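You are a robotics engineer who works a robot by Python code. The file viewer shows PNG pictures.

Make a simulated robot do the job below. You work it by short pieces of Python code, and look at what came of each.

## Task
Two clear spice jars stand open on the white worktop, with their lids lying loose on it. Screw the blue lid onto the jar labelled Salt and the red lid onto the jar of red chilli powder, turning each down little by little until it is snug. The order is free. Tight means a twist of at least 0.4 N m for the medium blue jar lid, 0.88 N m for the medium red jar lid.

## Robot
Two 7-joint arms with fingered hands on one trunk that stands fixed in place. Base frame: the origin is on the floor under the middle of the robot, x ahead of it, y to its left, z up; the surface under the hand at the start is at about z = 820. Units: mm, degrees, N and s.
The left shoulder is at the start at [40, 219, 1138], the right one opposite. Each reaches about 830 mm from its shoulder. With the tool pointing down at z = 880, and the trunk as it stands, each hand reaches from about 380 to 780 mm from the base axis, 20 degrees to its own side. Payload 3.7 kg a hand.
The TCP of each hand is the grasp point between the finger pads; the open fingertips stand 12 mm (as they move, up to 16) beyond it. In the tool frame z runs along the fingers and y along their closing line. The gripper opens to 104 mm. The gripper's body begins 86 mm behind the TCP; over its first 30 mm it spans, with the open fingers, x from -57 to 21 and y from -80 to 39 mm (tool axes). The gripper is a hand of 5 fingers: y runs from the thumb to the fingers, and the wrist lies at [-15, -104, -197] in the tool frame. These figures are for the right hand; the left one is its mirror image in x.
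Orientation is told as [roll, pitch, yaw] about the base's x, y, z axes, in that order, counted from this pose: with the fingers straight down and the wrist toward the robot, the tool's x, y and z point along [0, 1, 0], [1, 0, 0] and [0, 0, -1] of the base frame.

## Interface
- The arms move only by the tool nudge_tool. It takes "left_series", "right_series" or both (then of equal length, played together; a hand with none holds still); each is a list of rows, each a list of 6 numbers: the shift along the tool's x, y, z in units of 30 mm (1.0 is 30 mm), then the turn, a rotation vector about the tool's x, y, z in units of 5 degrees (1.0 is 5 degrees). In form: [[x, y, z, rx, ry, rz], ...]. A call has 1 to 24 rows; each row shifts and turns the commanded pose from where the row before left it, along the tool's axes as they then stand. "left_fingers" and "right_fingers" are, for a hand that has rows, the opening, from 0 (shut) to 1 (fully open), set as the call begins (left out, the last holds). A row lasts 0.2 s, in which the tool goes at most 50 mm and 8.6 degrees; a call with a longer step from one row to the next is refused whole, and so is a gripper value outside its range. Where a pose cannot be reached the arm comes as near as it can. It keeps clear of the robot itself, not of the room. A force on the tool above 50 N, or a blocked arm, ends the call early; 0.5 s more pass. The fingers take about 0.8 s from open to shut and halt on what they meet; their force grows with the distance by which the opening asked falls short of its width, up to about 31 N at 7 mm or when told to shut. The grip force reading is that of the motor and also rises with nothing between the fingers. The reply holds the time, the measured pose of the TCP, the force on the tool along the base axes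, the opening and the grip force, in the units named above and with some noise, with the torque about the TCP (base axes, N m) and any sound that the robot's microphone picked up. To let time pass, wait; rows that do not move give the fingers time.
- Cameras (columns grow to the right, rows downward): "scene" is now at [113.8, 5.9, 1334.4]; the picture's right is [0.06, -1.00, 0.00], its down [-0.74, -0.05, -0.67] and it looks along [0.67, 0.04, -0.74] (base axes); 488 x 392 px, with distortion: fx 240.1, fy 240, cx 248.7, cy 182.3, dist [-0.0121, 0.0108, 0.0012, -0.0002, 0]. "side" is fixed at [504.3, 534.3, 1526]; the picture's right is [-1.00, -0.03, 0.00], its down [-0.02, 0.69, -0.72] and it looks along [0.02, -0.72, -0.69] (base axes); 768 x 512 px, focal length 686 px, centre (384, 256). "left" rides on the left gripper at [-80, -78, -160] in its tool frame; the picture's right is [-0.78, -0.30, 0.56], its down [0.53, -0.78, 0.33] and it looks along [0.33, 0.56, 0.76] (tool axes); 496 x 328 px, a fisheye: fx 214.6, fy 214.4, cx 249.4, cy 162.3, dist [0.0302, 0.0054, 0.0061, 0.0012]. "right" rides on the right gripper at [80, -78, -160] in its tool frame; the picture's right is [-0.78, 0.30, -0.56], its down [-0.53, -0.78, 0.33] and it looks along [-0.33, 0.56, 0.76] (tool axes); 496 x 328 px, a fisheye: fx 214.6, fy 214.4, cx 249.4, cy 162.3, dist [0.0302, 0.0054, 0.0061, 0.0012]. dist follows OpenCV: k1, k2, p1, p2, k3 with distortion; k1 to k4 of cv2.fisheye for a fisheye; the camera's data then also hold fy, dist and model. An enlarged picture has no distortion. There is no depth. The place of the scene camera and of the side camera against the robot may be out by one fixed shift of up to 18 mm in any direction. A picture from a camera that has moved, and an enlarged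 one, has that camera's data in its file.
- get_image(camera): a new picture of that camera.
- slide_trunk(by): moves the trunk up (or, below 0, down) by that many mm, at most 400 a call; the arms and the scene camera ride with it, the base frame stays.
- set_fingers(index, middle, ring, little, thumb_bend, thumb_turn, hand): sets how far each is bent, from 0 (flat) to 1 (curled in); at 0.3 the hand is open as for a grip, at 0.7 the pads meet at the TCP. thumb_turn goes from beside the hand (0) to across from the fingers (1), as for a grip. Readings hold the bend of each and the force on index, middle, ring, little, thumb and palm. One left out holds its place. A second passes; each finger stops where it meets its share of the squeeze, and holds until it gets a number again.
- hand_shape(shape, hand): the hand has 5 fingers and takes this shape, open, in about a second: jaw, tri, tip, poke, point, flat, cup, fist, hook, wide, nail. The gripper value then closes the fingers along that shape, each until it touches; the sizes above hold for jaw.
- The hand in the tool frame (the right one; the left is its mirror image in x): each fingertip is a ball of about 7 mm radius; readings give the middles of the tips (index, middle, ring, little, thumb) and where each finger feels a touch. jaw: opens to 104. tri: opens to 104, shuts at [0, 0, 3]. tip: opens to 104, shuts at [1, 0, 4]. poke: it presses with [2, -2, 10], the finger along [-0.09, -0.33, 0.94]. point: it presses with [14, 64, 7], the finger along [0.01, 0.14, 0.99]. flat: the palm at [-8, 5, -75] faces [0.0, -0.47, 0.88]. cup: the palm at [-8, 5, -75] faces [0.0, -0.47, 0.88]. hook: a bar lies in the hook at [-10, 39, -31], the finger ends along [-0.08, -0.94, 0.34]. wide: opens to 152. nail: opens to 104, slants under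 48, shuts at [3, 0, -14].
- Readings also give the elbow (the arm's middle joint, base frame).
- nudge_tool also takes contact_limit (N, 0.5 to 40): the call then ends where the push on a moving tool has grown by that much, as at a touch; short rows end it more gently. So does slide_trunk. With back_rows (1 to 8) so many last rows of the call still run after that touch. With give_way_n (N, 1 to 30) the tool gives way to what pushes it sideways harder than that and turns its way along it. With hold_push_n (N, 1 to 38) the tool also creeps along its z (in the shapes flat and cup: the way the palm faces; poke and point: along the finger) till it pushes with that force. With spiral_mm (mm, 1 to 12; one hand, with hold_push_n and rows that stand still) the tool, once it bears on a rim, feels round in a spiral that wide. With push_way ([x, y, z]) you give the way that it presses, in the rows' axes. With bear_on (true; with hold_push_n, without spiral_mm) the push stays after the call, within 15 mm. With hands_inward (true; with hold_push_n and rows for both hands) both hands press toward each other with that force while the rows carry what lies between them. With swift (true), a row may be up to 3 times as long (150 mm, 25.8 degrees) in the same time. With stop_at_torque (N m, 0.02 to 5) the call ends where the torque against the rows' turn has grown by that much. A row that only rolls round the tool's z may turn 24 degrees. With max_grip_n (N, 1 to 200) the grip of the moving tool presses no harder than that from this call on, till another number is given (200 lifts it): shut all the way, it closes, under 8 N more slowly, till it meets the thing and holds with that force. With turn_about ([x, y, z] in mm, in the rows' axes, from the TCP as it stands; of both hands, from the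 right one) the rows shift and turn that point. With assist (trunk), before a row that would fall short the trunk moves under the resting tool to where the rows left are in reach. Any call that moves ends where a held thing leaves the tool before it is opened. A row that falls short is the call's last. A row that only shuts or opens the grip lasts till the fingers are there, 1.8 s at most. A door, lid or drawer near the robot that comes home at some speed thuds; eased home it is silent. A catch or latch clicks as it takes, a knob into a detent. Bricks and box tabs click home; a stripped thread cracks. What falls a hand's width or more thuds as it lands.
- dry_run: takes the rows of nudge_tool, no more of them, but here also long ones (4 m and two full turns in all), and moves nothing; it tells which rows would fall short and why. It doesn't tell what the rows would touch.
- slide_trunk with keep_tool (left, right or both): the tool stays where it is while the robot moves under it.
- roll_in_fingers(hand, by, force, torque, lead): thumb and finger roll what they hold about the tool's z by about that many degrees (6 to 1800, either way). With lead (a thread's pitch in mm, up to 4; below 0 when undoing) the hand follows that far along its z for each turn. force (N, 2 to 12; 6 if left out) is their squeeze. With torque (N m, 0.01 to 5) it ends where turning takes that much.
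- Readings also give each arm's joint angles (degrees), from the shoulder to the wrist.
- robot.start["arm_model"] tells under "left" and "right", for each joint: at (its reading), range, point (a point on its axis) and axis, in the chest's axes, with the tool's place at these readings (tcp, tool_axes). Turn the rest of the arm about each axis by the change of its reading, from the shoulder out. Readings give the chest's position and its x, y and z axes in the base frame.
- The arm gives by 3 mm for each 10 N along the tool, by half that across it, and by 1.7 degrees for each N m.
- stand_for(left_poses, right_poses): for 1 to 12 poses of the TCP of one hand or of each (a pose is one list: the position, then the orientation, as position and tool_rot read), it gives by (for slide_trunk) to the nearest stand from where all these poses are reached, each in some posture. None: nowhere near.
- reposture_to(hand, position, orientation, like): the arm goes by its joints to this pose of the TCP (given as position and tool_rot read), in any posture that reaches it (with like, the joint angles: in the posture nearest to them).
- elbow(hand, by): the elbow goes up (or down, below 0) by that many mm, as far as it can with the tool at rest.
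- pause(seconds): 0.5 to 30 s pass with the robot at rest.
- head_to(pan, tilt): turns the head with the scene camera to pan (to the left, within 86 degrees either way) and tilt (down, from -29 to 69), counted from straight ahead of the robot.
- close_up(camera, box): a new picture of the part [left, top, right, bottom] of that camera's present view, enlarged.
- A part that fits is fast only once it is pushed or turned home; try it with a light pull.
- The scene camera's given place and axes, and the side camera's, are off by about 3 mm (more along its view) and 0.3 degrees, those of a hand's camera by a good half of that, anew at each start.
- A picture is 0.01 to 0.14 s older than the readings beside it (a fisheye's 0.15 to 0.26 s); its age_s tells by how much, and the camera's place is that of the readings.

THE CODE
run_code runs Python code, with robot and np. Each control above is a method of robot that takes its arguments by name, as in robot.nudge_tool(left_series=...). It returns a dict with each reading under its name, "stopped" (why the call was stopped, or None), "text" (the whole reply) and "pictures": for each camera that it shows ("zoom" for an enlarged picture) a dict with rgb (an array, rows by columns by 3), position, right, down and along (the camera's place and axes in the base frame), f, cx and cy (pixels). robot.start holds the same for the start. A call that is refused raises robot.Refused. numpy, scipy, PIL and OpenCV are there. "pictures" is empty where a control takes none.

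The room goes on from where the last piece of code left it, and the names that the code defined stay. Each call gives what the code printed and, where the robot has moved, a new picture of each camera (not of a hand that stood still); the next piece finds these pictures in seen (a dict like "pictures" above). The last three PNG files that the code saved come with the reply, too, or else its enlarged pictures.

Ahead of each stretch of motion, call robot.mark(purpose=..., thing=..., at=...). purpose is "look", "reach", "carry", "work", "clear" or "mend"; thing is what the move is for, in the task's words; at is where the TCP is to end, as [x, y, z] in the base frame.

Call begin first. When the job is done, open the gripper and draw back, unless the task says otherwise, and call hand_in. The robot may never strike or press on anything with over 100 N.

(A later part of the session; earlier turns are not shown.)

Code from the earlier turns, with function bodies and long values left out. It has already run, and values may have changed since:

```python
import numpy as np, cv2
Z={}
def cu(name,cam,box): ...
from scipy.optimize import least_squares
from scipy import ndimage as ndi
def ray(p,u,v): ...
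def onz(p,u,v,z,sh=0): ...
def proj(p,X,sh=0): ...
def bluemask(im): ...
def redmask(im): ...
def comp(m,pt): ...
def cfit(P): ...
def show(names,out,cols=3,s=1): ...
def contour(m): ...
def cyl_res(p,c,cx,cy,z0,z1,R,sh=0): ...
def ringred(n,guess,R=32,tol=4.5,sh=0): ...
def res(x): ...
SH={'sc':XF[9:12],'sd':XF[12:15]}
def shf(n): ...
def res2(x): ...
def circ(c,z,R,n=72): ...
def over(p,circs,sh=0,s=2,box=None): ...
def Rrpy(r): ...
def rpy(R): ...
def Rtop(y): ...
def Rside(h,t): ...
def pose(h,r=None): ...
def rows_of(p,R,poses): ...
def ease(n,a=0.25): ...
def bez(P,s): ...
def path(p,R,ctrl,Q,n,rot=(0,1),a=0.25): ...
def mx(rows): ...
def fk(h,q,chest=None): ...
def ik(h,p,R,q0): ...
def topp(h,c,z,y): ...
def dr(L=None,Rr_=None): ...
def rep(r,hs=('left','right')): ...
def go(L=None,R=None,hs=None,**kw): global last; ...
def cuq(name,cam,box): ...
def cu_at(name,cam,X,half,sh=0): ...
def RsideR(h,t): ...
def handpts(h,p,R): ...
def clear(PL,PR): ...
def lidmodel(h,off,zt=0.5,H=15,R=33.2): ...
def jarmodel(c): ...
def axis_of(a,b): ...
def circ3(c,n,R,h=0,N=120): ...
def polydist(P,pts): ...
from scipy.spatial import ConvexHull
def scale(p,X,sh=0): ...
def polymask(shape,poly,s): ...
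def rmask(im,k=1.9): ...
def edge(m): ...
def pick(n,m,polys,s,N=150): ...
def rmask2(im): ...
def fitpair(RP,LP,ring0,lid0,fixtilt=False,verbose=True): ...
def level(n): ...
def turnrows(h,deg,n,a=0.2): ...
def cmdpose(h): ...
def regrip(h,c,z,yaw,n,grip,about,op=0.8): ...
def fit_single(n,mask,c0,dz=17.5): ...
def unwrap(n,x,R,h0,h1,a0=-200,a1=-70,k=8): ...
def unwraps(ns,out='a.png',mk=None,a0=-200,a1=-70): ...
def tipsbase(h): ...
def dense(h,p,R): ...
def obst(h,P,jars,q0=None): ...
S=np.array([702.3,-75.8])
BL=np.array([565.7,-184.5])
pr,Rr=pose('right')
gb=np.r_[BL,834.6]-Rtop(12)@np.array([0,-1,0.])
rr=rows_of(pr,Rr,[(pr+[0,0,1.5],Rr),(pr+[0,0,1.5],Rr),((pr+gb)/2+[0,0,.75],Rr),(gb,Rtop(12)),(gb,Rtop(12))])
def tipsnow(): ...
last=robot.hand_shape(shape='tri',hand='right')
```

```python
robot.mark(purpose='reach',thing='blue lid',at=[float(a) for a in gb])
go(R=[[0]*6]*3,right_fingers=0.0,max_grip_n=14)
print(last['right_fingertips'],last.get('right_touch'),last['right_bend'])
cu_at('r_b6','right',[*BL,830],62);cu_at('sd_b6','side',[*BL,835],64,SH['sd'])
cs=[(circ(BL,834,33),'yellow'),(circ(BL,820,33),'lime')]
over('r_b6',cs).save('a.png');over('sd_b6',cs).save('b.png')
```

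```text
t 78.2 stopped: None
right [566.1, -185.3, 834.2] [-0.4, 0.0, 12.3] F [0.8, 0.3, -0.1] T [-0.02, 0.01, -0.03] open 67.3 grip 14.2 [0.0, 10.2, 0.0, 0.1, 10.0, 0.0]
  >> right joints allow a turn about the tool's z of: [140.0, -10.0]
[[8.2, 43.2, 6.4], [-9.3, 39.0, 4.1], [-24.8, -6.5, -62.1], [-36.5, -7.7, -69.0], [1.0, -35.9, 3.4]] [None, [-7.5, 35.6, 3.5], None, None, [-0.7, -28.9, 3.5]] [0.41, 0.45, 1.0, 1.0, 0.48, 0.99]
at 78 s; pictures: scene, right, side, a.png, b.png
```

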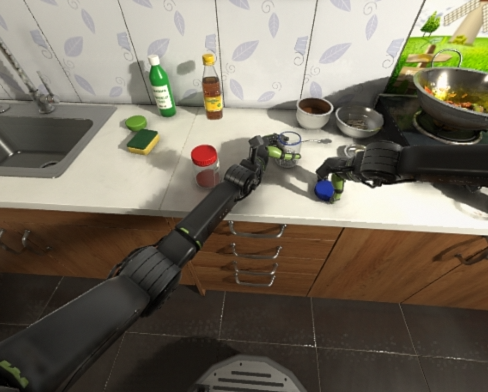

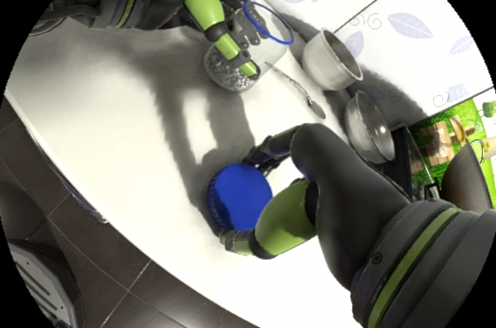

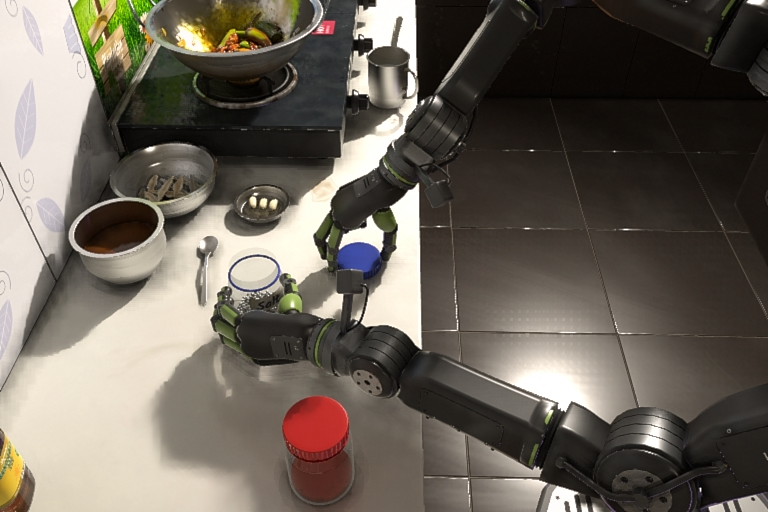

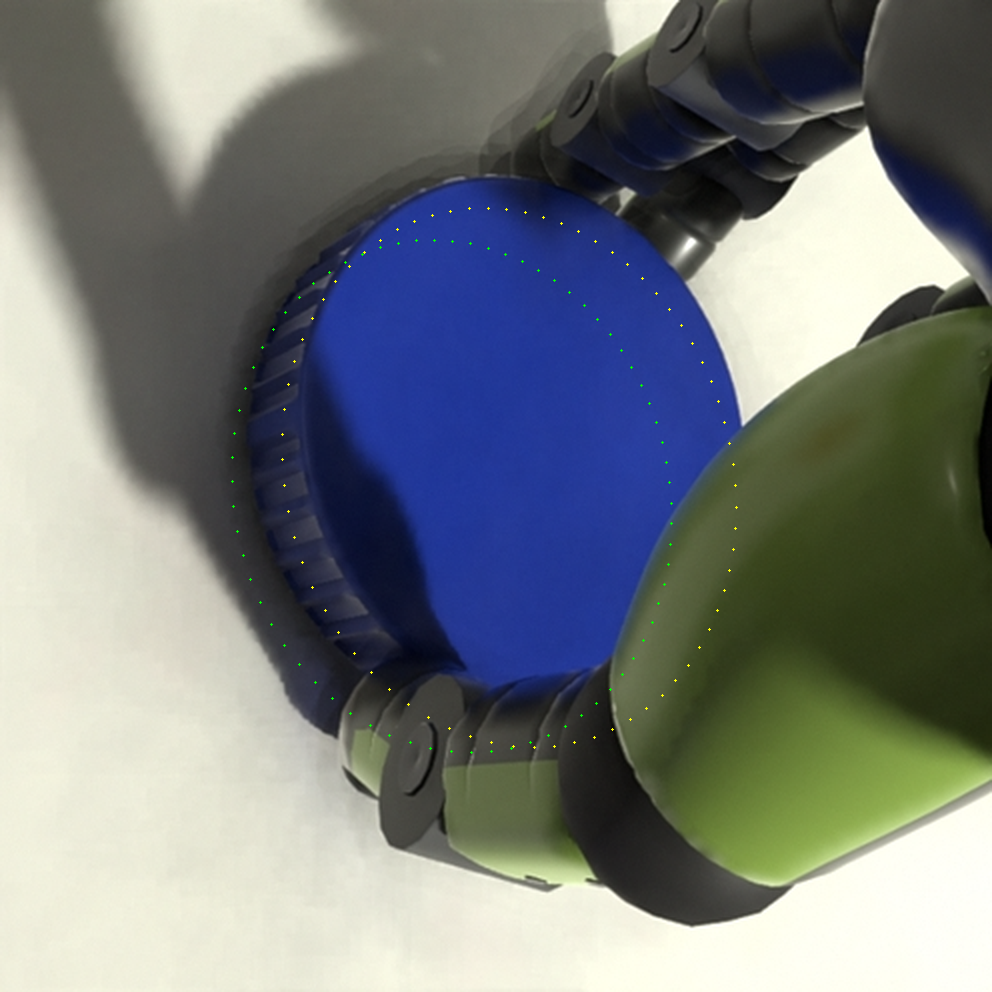

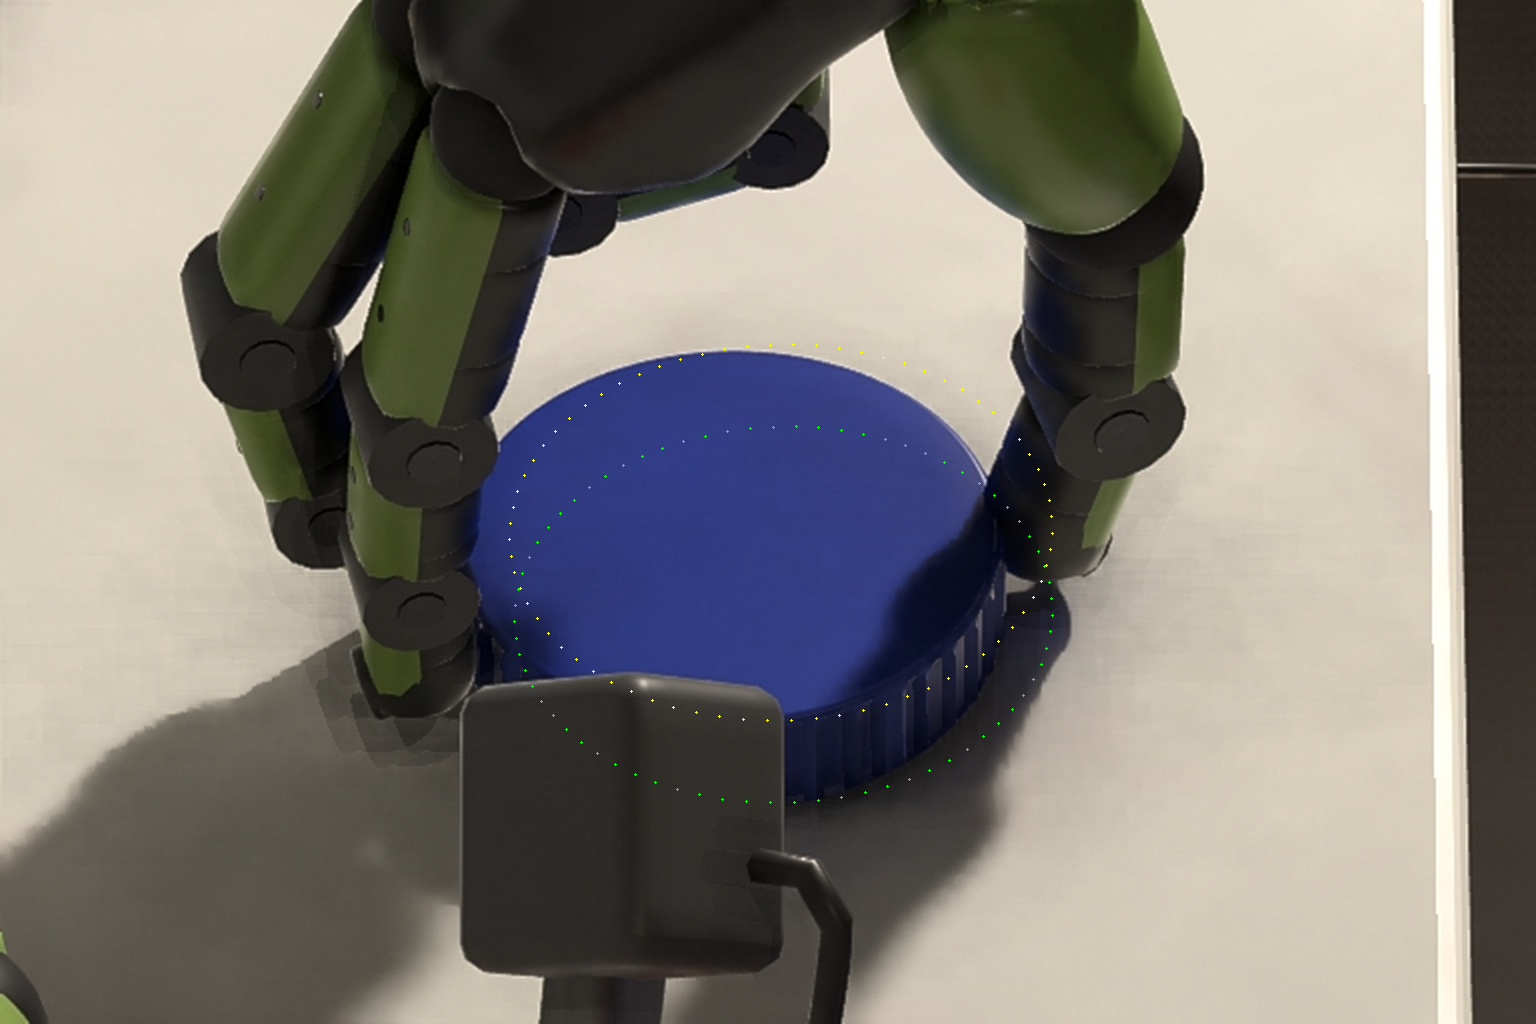

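```python
cu_at('l_s6','left',[*S,903],52);cu_at('r_s6','right',[*S,895],50);cu_at('sc_s6','scene',[*S,880],41,SH['sc']);cu_at('sd_s6','side',[*S,900],64,SH['sd'])
def bmask(im):
    a=im.astype(int);return (a[...,2]-a[...,0]>22)&(a[...,2]-a[...,1]>16)&(a[...,2]>1.3*a[...,0])
def ringpts(n,c,tol=9,N=200,excl=None):
    m=ndi.binary_opening(bmask(Z[n]['rgb']));yy,xx=np.nonzero(m);P=np.c_[xx,yy].astype(float)
    d=polydist(proj(Z[n],circ3(np.array(c,float),np.array([0,0,1.]),31.7),shf(n)),P)/scale(Z[n],c);P=P[np.abs(d)<tol]
    return P[np.linspace(0,len(P)-1,N).astype(int)]
c0=[701,-80,907]
RP={n:ringpts(n,c0) for n in('l_s6','r_s6','sc_s6','sd_s6')}
X2=fitpair(RP,{},np.array(c0,float),np.r_[700,-80,1200.])
```

```text
code20:51: RuntimeWarning: invalid value encountered in sqrt
  x=s.x;sd=np.sqrt(np.diag(np.linalg.pinv(s.jac.T@s.jac)))
ring [697.6  -76.79 906.38   0.57   0.64  31.71] [1.4 1.1 1.2 0.5 0.5] 
lid top [ 683.59  -92.27 1228.71    1.18  -31.35   33.2    14.5 ] [nan  0. nan  0.  0.] 
 {'l_s6': [0.5, -0.7, 0.5], 'r_s6': [0.1, 0.2, -0.5], 'sc_s6': [-0.1, 0.6, 0.0], 'sd_s6': [-0.4, -0.1, 0.0]}
at 78 s; pictures: fit.png
```

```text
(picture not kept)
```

```python
n=axis_of(0.57,0.64);B=X2[:3]-87*n;Bn=B-[0,0,0.7];pl,Rl=pose('left');D=level(n);pl2=Bn+D@(pl-B);Rl2=D@Rl
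J2=B[:2].copy();lidR=np.array([0,3.3,0.]);pr,Rr=pose('right');Q=Rtop(21);hov=np.r_[J2,943]-Q@lidR
PR=[(pr,Rr)]*2+path(pr,Rr,[pr+[0,0,140],[hov[0]-60,hov[1]-50,1000],hov+[0,0,45],hov],Q,14,a=0.3)
PL=[(pl,Rl)]*2+path(pl,Rl,[pl2],Rl2,14)
print([p.round().tolist() for p,_ in PR])
rl,rr=rows_of(pl,Rl,PL),rows_of(pr,Rr,PR);print(mx(rr))
t=robot.dry_run(left_series=rl,right_series=rr)['text'];print(t.split('\n')[0])
dr(None,PR[3::2]+[(np.r_[J2,922]-Rtop(y)@lidR,Rtop(y)) for y in (21,24,10,0,-10,-20,-30,-36,-42)])
if t.startswith('every'):
    robot.mark(purpose='carry',thing='blue lid',at=[float(a) for a in hov])
    go(L=rl,R=rr)
    print(last['right_fingertips'],last.get('right_touch'),last['right_joint angles'])
    cs=jarmodel(J2)+[(circ(J2,943,33),'cyan'),(circ(J2,929,33),'blue')]
    cu_at('r_s7','right',[*J2,928],55);cu_at('l_s7','left',[*J2,922],72);cu_at('sc_s7','scene',[*J2,900],41,SH['sc']);cu_at('sd_s7','side',[*J2,915],64,SH['sd'])
    show([over('r_s7',cs),over('l_s7',cs)],'a.png',cols=2)
    over('sc_s7',cs,s=3).save('b.png');over('sd_s7',cs).save('c.png')
```

```text
[[566.0, -185.0, 834.0], [566.0, -185.0, 834.0], [566.0, -185.0, 838.0], [566.0, -185.0, 848.0], [567.0, -184.0, 865.0], [571.0, -182.0, 888.0], [578.0, -176.0, 915.0], [589.0, -166.0, 939.0], [604.0, -153.0, 959.0], [623.0, -137.0, 973.0], [645.0, -120.0, 980.0], [666.0, -102.0, 978.0], [683.0, -88.0, 969.0], [691.0, -81.0, 956.0], [694.0, -79.0, 946.0], [694.0, -79.0, 943.0]]
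(np.float64(28.467818328137504), np.float64(0.8878283045178637))
every row is in reach
every row is in reach
t 81.8 stopped: None
left [704.4, -83.7, 869.7] [-76.7, -0.9, 24.2] F [-0.1, 0.5, 3.4] T [0.04, 0.07, 0.0] open 67.1 grip 30.7 [16.9, 10.2, 3.7, 1.4, 31.6, 0.1]
right [694.5, -78.2, 943.2] [0.3, 0.1, 21.3] F [0.0, 0.1, -0.3] T [-0.02, -0.03, 0.0] open 66.4 grip 13.7 [0.1, 10.4, 0.1, 0.0, 10.4, 0.0]
  >> left joints allow a turn about the tool's z of: [40.0, -90.0] | right joints allow a turn about the tool's z of: [70.0, 0.0]
[[8.4, 42.0, 6.1], [-9.3, 40.4, 3.9], [-25.3, -3.4, -66.0], [-37.1, -5.6, -71.9], [0.4, -34.1, 3.3]] [None, [-8.3, 36.1, 4.2], None, None, [-0.5, -28.7, 2.8]] [98.6, 14.1, -109.8, 51.4, -83.5, 45.9, -161.4]
at 82 s; pictures: scene, right, side, a.png, b.png, c.png
```

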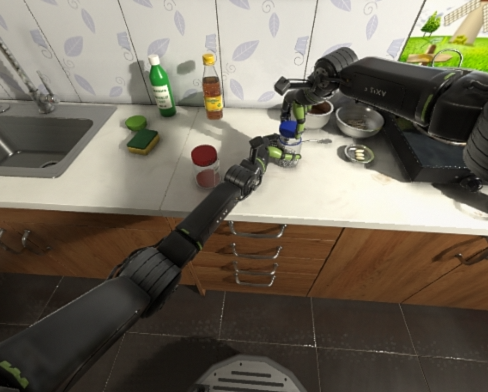

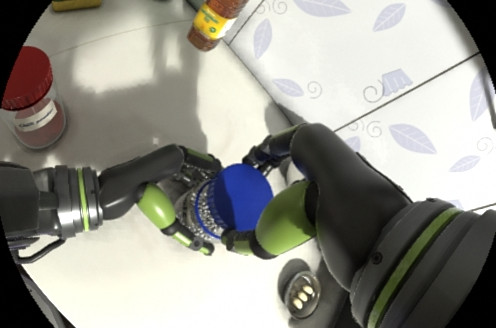

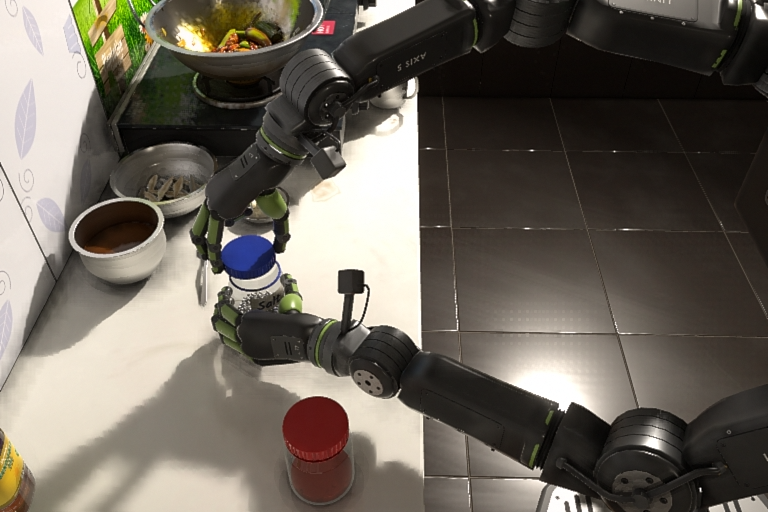

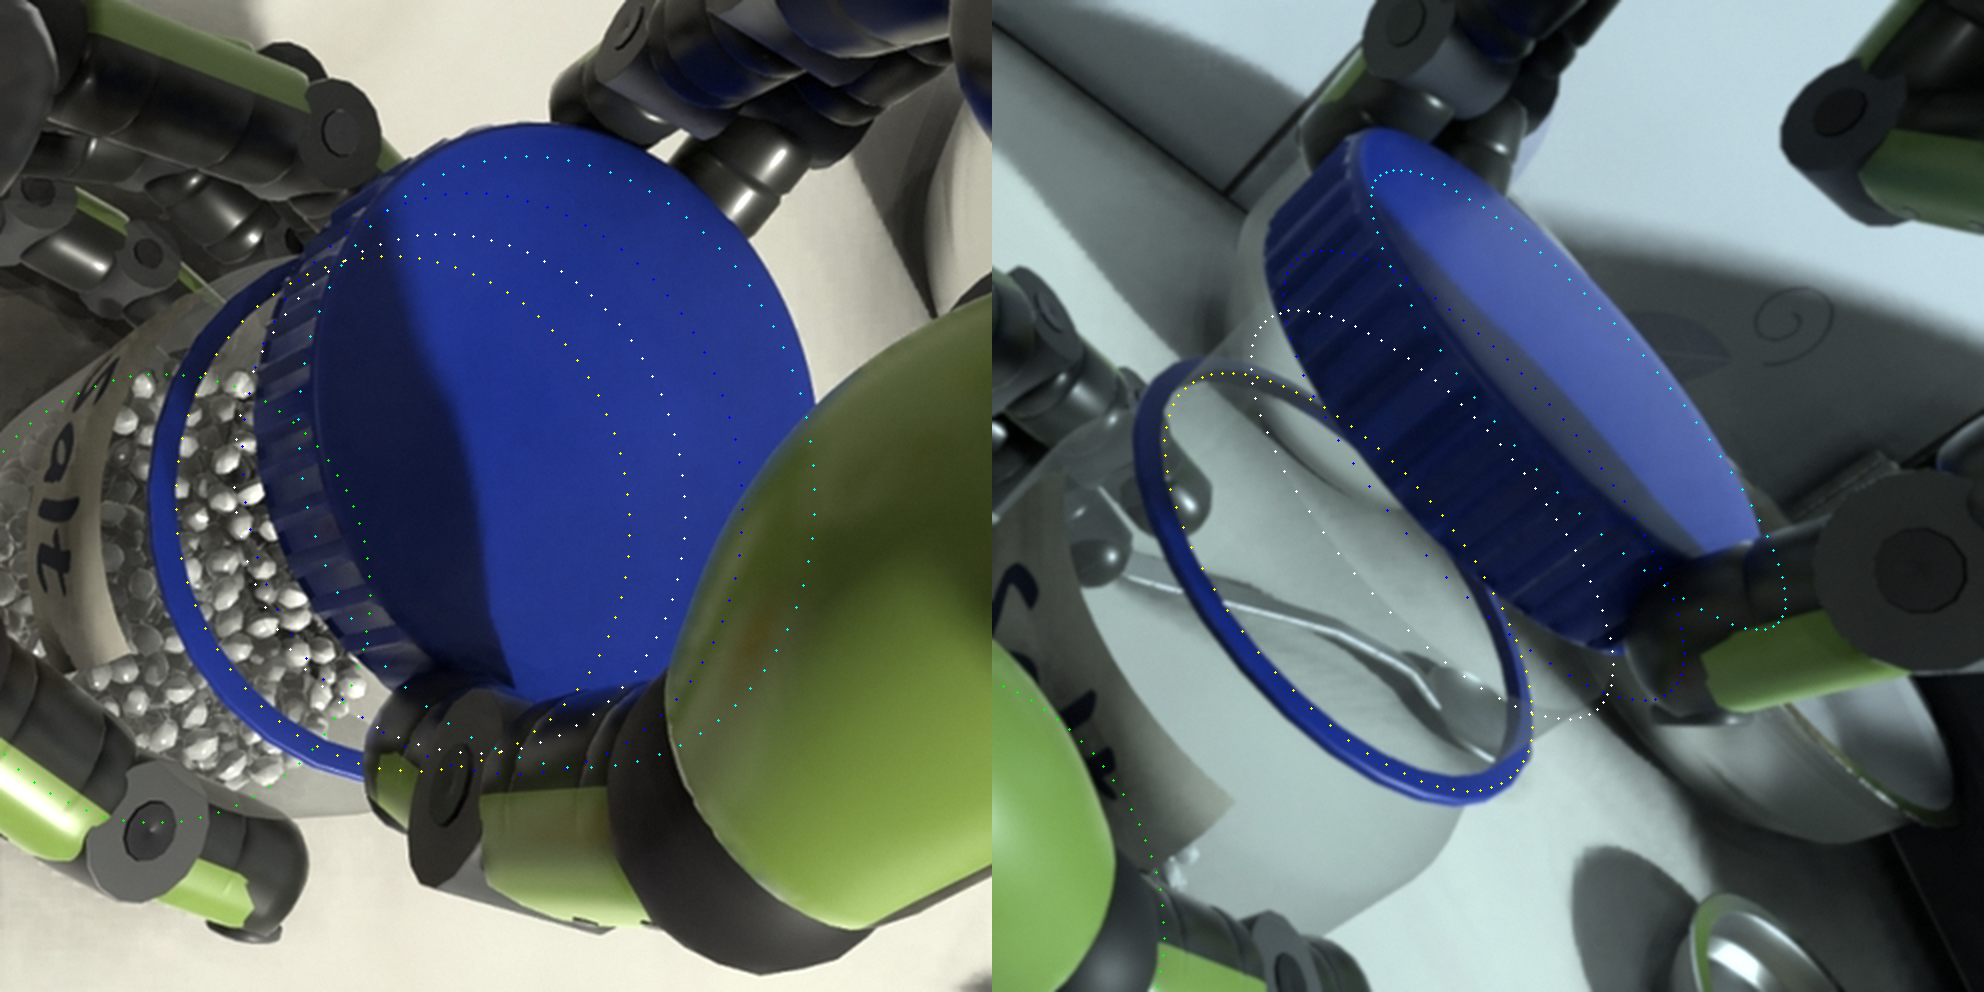

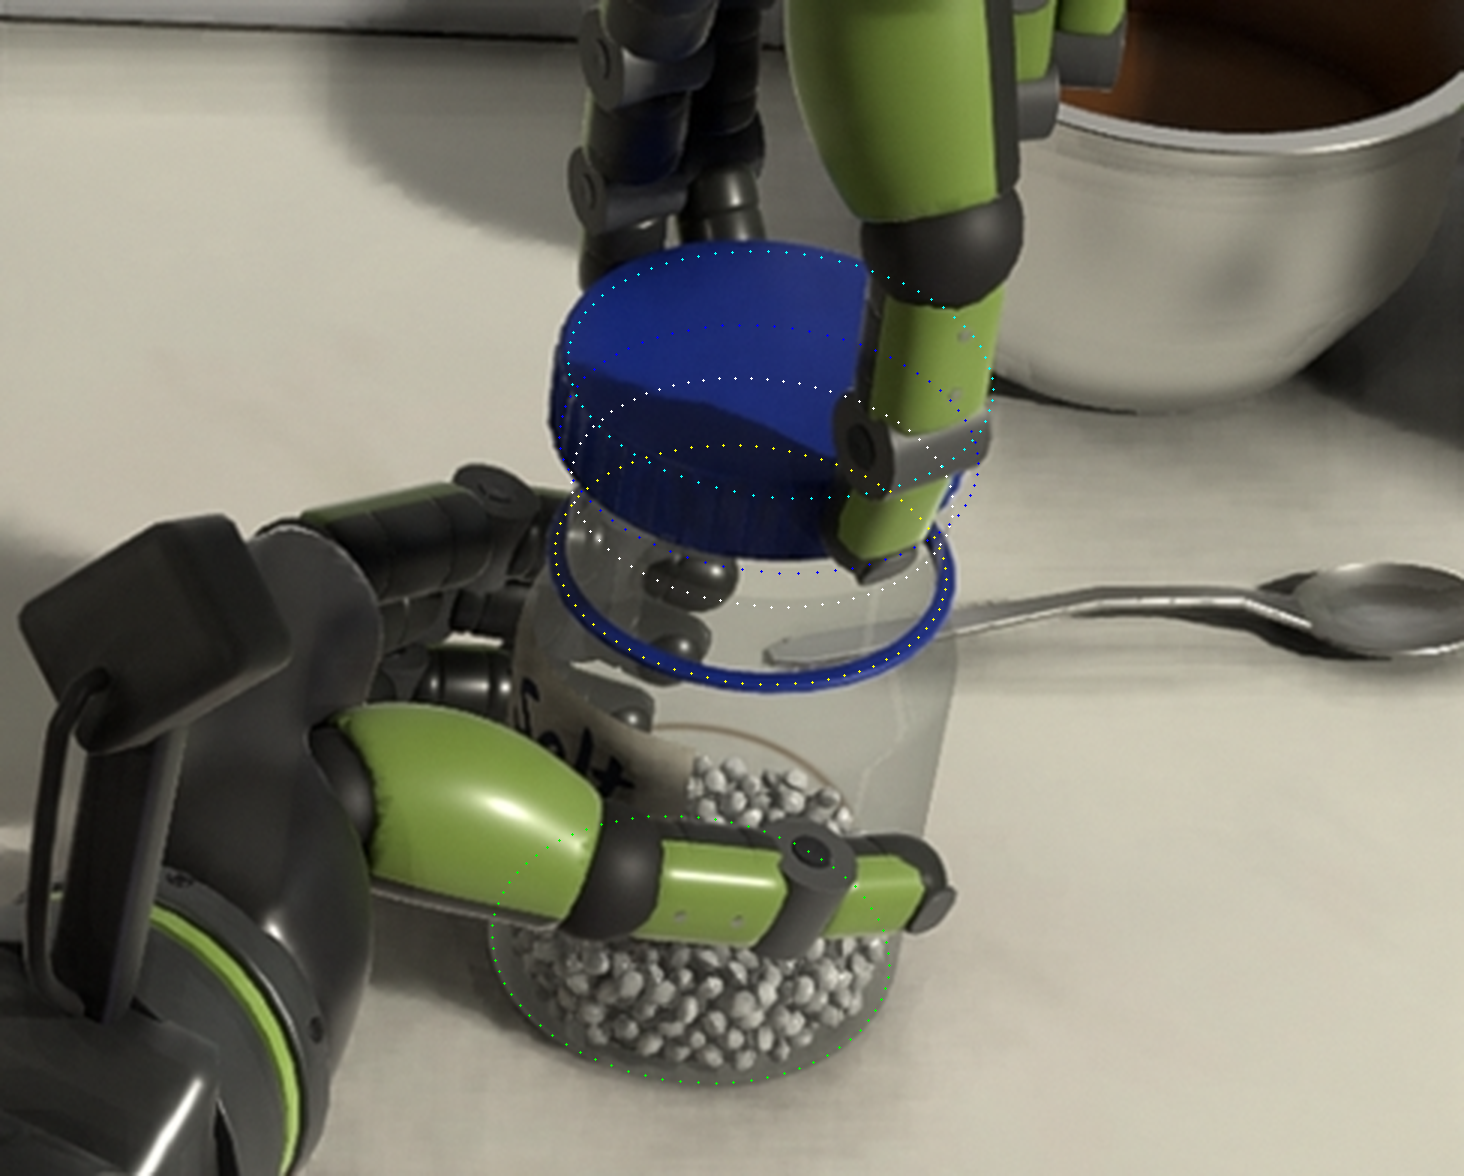

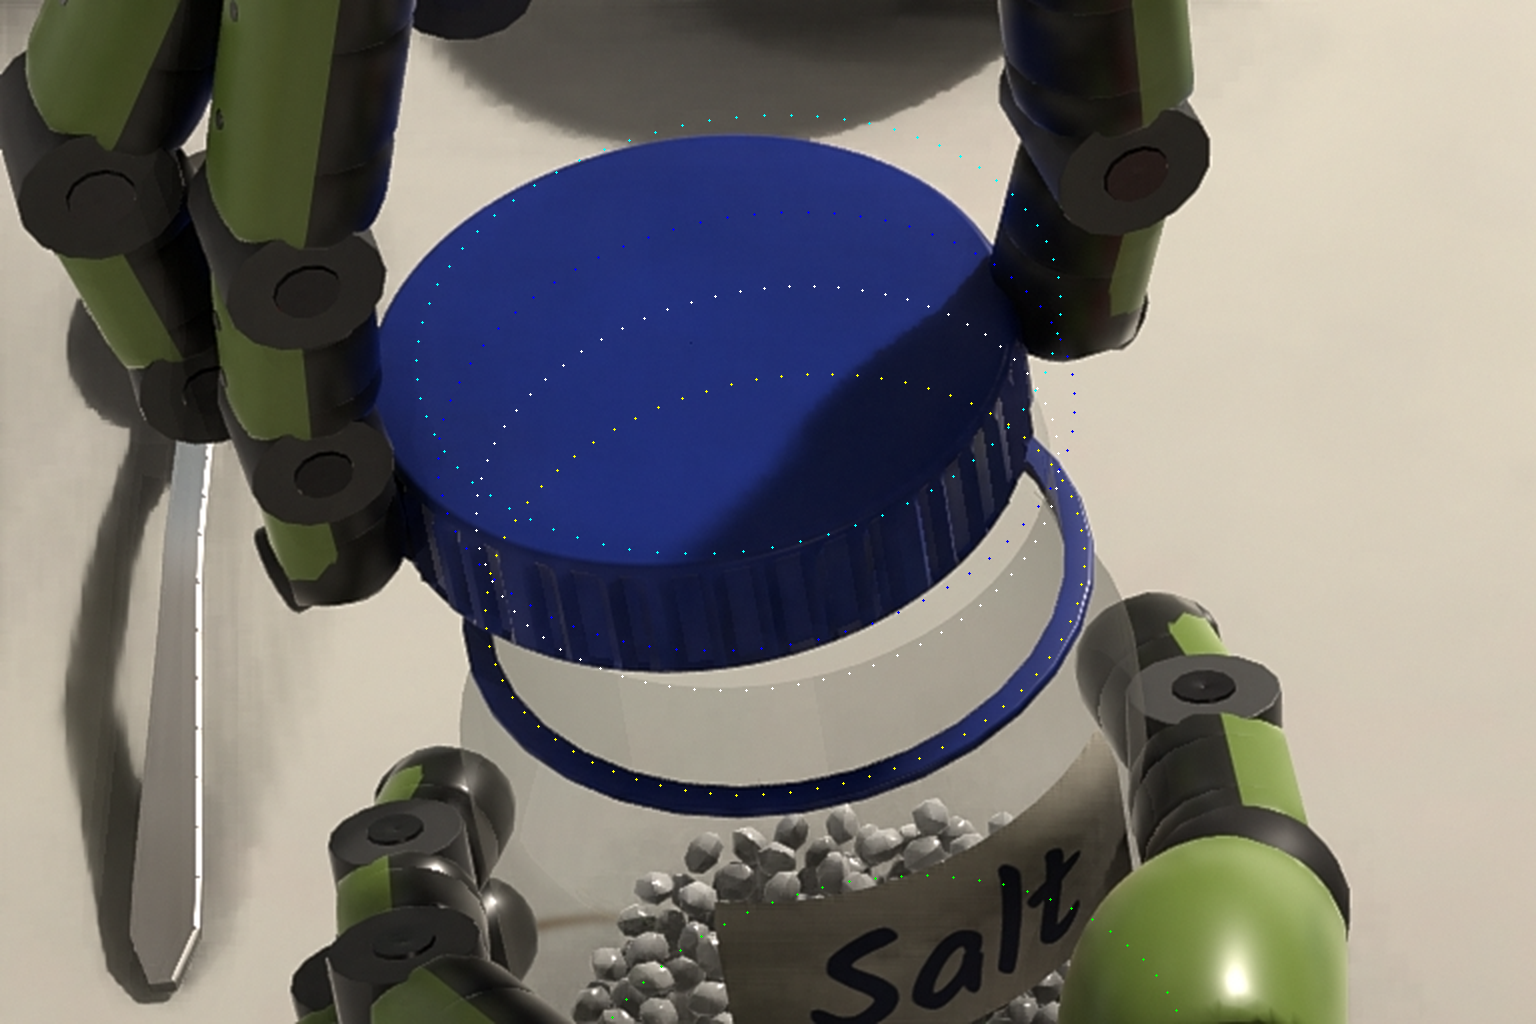

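```python
def bm(n,k=14):
    a=Z[n]['rgb'].astype(int);return (a[...,2]-a[...,0]>k)&(a[...,2]>1.35*a[...,0])&(a[...,2]>1.25*a[...,1])
E=lambda n:edge(ndi.binary_closing(bm(n),iterations=2))
RP={};LP={}
RP['r_s7']=pick('r_s7',bm('r_s7'),[[(270,265),(265,310),(200,400),(190,540),(240,660),(355,735),(355,790),(230,740),(135,580),(145,390),(215,290)]],2)
RP['l_s7']=pick('l_s7',bm('l_s7'),[[(200,345),(260,350),(320,400),(300,425),(230,390),(185,420),(250,600),(440,760),(505,750),(500,640),(535,640),(555,770),(480,820),(330,760),(160,560),(130,410)]],2,250)
RP['sc_s7']=pick('sc_s7',bm('sc_s7'),[[(540,520),(575,520),(620,600),(780,660),(900,620),(925,550),(965,550),(950,640),(800,710),(620,660),(540,580)]],3)
RP['sd_s7']=pick('sd_s7',bm('sd_s7',8),[[(460,650),(510,660),(600,750),(800,770),(1000,680),(1055,560),(1040,490),(1080,480),(1110,570),(1060,690),(850,820),(620,820),(490,730)]],2)
LP['r_s7']=pick('r_s7',E('r_s7'),[[(410,150),(470,115),(560,115),(560,135),(480,140),(420,170)],[(755,235),(775,235),(825,400),(800,400)],[(245,400),(262,400),(280,560),(360,660),(345,670),(255,560)],[(660,150),(690,165),(680,180),(655,170)]],2)
LP['l_s7']=pick('l_s7',E('l_s7'),[[(530,190),(560,210),(700,370),(780,520),(750,530),(680,390),(520,220)],[(262,230),(285,230),(295,330),(320,380),(300,385),(265,310)],[(350,420),(480,570),(470,585),(335,440)],[(525,600),(600,640),(595,660),(515,620)],[(265,215),(330,150),(340,165),(280,228)]],2)
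LP['sc_s7']=pick('sc_s7',E('sc_s7'),[[(540,400),(560,310),(585,295),(590,315),(570,400),(575,460),(550,460)],[(770,230),(860,250),(855,275),(770,255)],[(610,505),(820,545),(820,570),(720,570),(600,525)]],3)
LP['sd_s7']=pick('sd_s7',E('sd_s7'),[[(380,300),(500,180),(720,120),(900,150),(985,230),(970,245),(880,180),(720,150),(520,205),(400,315)],[(520,630),(680,655),(860,615),(990,505),(1005,520),(880,640),(690,685),(515,655)]],2)
X3=fitpair(RP,LP,np.r_[J2,906.],np.r_[J2+[3,1],943.])
print(pose('right')[0])
```

```text
ring [695.63 -75.67 907.1    0.63  -1.14  31.63] [1.4 1.8 1.7 1.2 0.7] 
lid top [700.11 -74.78 943.32  -0.71   0.14  33.    13.08] [1.4 1.8 1.6 0.5 0.5] 
 {'l_s7': [3.1, -2.9, -1.8], 'r_s7': [0.1, 0.6, -0.2], 'sc_s7': [-0.3, 1.8, 0.9], 'sd_s7': [-0.9, -0.6, 0.3]}
[694.5 -78.2 943.2]
at 82 s; pictures: fit.png
```

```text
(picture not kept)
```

```python
def fitpair2(RP,LP,ring0,lid0,tilt0=(0,0),ts=0.4):
    cams=sorted(set(RP)|set(LP))
    def lidp(cl,nl,R,H): return np.r_[circ3(cl,nl,R-0.9),circ3(cl,nl,R,-1.2),circ3(cl,nl,R,-H)]
    def f(x):
        c,n,Rr_,cl,nl,Rl_,H,sh=x[:3],axis_of(*x[3:5]),x[5],x[6:9],axis_of(*x[9:11]),x[11],x[12],x[13:].reshape(-1,3);o=[]
        for i,k in enumerate(cams):
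            s_=shf(k)+sh[i];sc=scale(Z[k],ring0)
            o.append(polydist(proj(Z[k],circ3(c,n,Rr_),s_),RP[k])/sc/0.9*np.sqrt(25/len(RP[k])))
            P=proj(Z[k],lidp(cl,nl,Rl_,H),s_);P=P[ConvexHull(P).vertices]
            d=(polydist(P,LP[k])+0.5)/sc/0.3;o.append(np.sign(d)*np.sqrt(2*(np.sqrt(1+d*d)-1))*np.sqrt(15/len(LP[k])))
        o.append(sh.ravel()/1.3);o.append([(Rr_-31.7)/0.2,(Rl_-33.2)/0.3,(H-14.3)/0.5,(x[3]-tilt0[0])/ts,(x[4]-tilt0[1])/ts]);return np.concatenate(o)
    s=least_squares(f,np.r_[ring0,0.01,0.01,31.7,lid0,0.01,0.01,33.2,14.5,np.full(3*len(cams),0.01)],x_scale=1.0,diff_step=None);x=s.x
    print('ring',x[:6].round(2),'\nlid top',x[6:13].round(2),'\n',dict(zip(cams,x[13:].reshape(-1,3).round(1).tolist())),s.cost);return x
X3=fitpair2(RP,LP,np.r_[J2,906.],np.r_[J2+[3,1],943.])
_=fitpair2(RP,LP,np.r_[J2,906.],np.r_[J2+[3,1],943.],ts=5)
```

```text
ring [695.06 -75.48 907.96   0.06  -0.25  31.62] 
lid top [699.61 -74.56 944.66  -0.17  -0.16  33.04  14.12] 
 {'l_s7': [1.8, -2.1, -0.8], 'r_s7': [-0.1, 0.8, -0.4], 'sc_s7': [-0.2, 2.0, 0.9], 'sd_s7': [-1.4, -0.7, 0.3]} 87.92909777613681
ring [694.96 -75.35 907.81   0.5   -0.85  31.63] 
lid top [699.57 -74.54 944.67  -0.16  -0.18  33.05  14.11] 
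 {'l_s7': [1.9, -2.2, -0.8], 'r_s7': [-0.2, 0.9, -0.4], 'sc_s7': [-0.2, 2.0, 0.9], 'sd_s7': [-1.4, -0.7, 0.2]} 87.1646328259505
at 82 s; pictures: none, as the robot has not moved
```

```python
pr,Rr=pose('right');tg=pr+[-4.0,-1.5,-5]
robot.mark(purpose='carry',thing='blue lid',at=[float(a) for a in tg])
go(R=rows_of(pr,Rr,path(pr,Rr,[tg],Rr,3,a=0.4)))
cs=jarmodel(J2)+[(circ(J2,938.2,32.3),'cyan'),(circ(J2,924,33.2),'blue')]
cu_at('r_s8','right',[*J2,925],55);cu_at('l_s8','left',[*J2,920],72);cu_at('sc_s8','scene',[*J2,900],41,SH['sc']);cu_at('sd_s8','side',[*J2,915],64,SH['sd'])
show([over('r_s8',cs),over('l_s8',cs)],'a.png',cols=2)
over('sc_s8',cs,s=3).save('b.png');over('sd_s8',cs).save('c.png')
```

```text
t 83.0 stopped: None
right [690.3, -78.6, 938.5] [0.2, 0.0, 21.2] F [-0.1, 0.5, -0.1] T [0.0, -0.01, -0.02] open 66.0 grip 14.1 [0.2, 10.7, 0.0, 0.1, 10.7, 0.0]
  >> right joints allow a turn about the tool's z of: [70.0, 0.0]
at 83 s; pictures: scene, right, side, a.png, b.png, c.png
```

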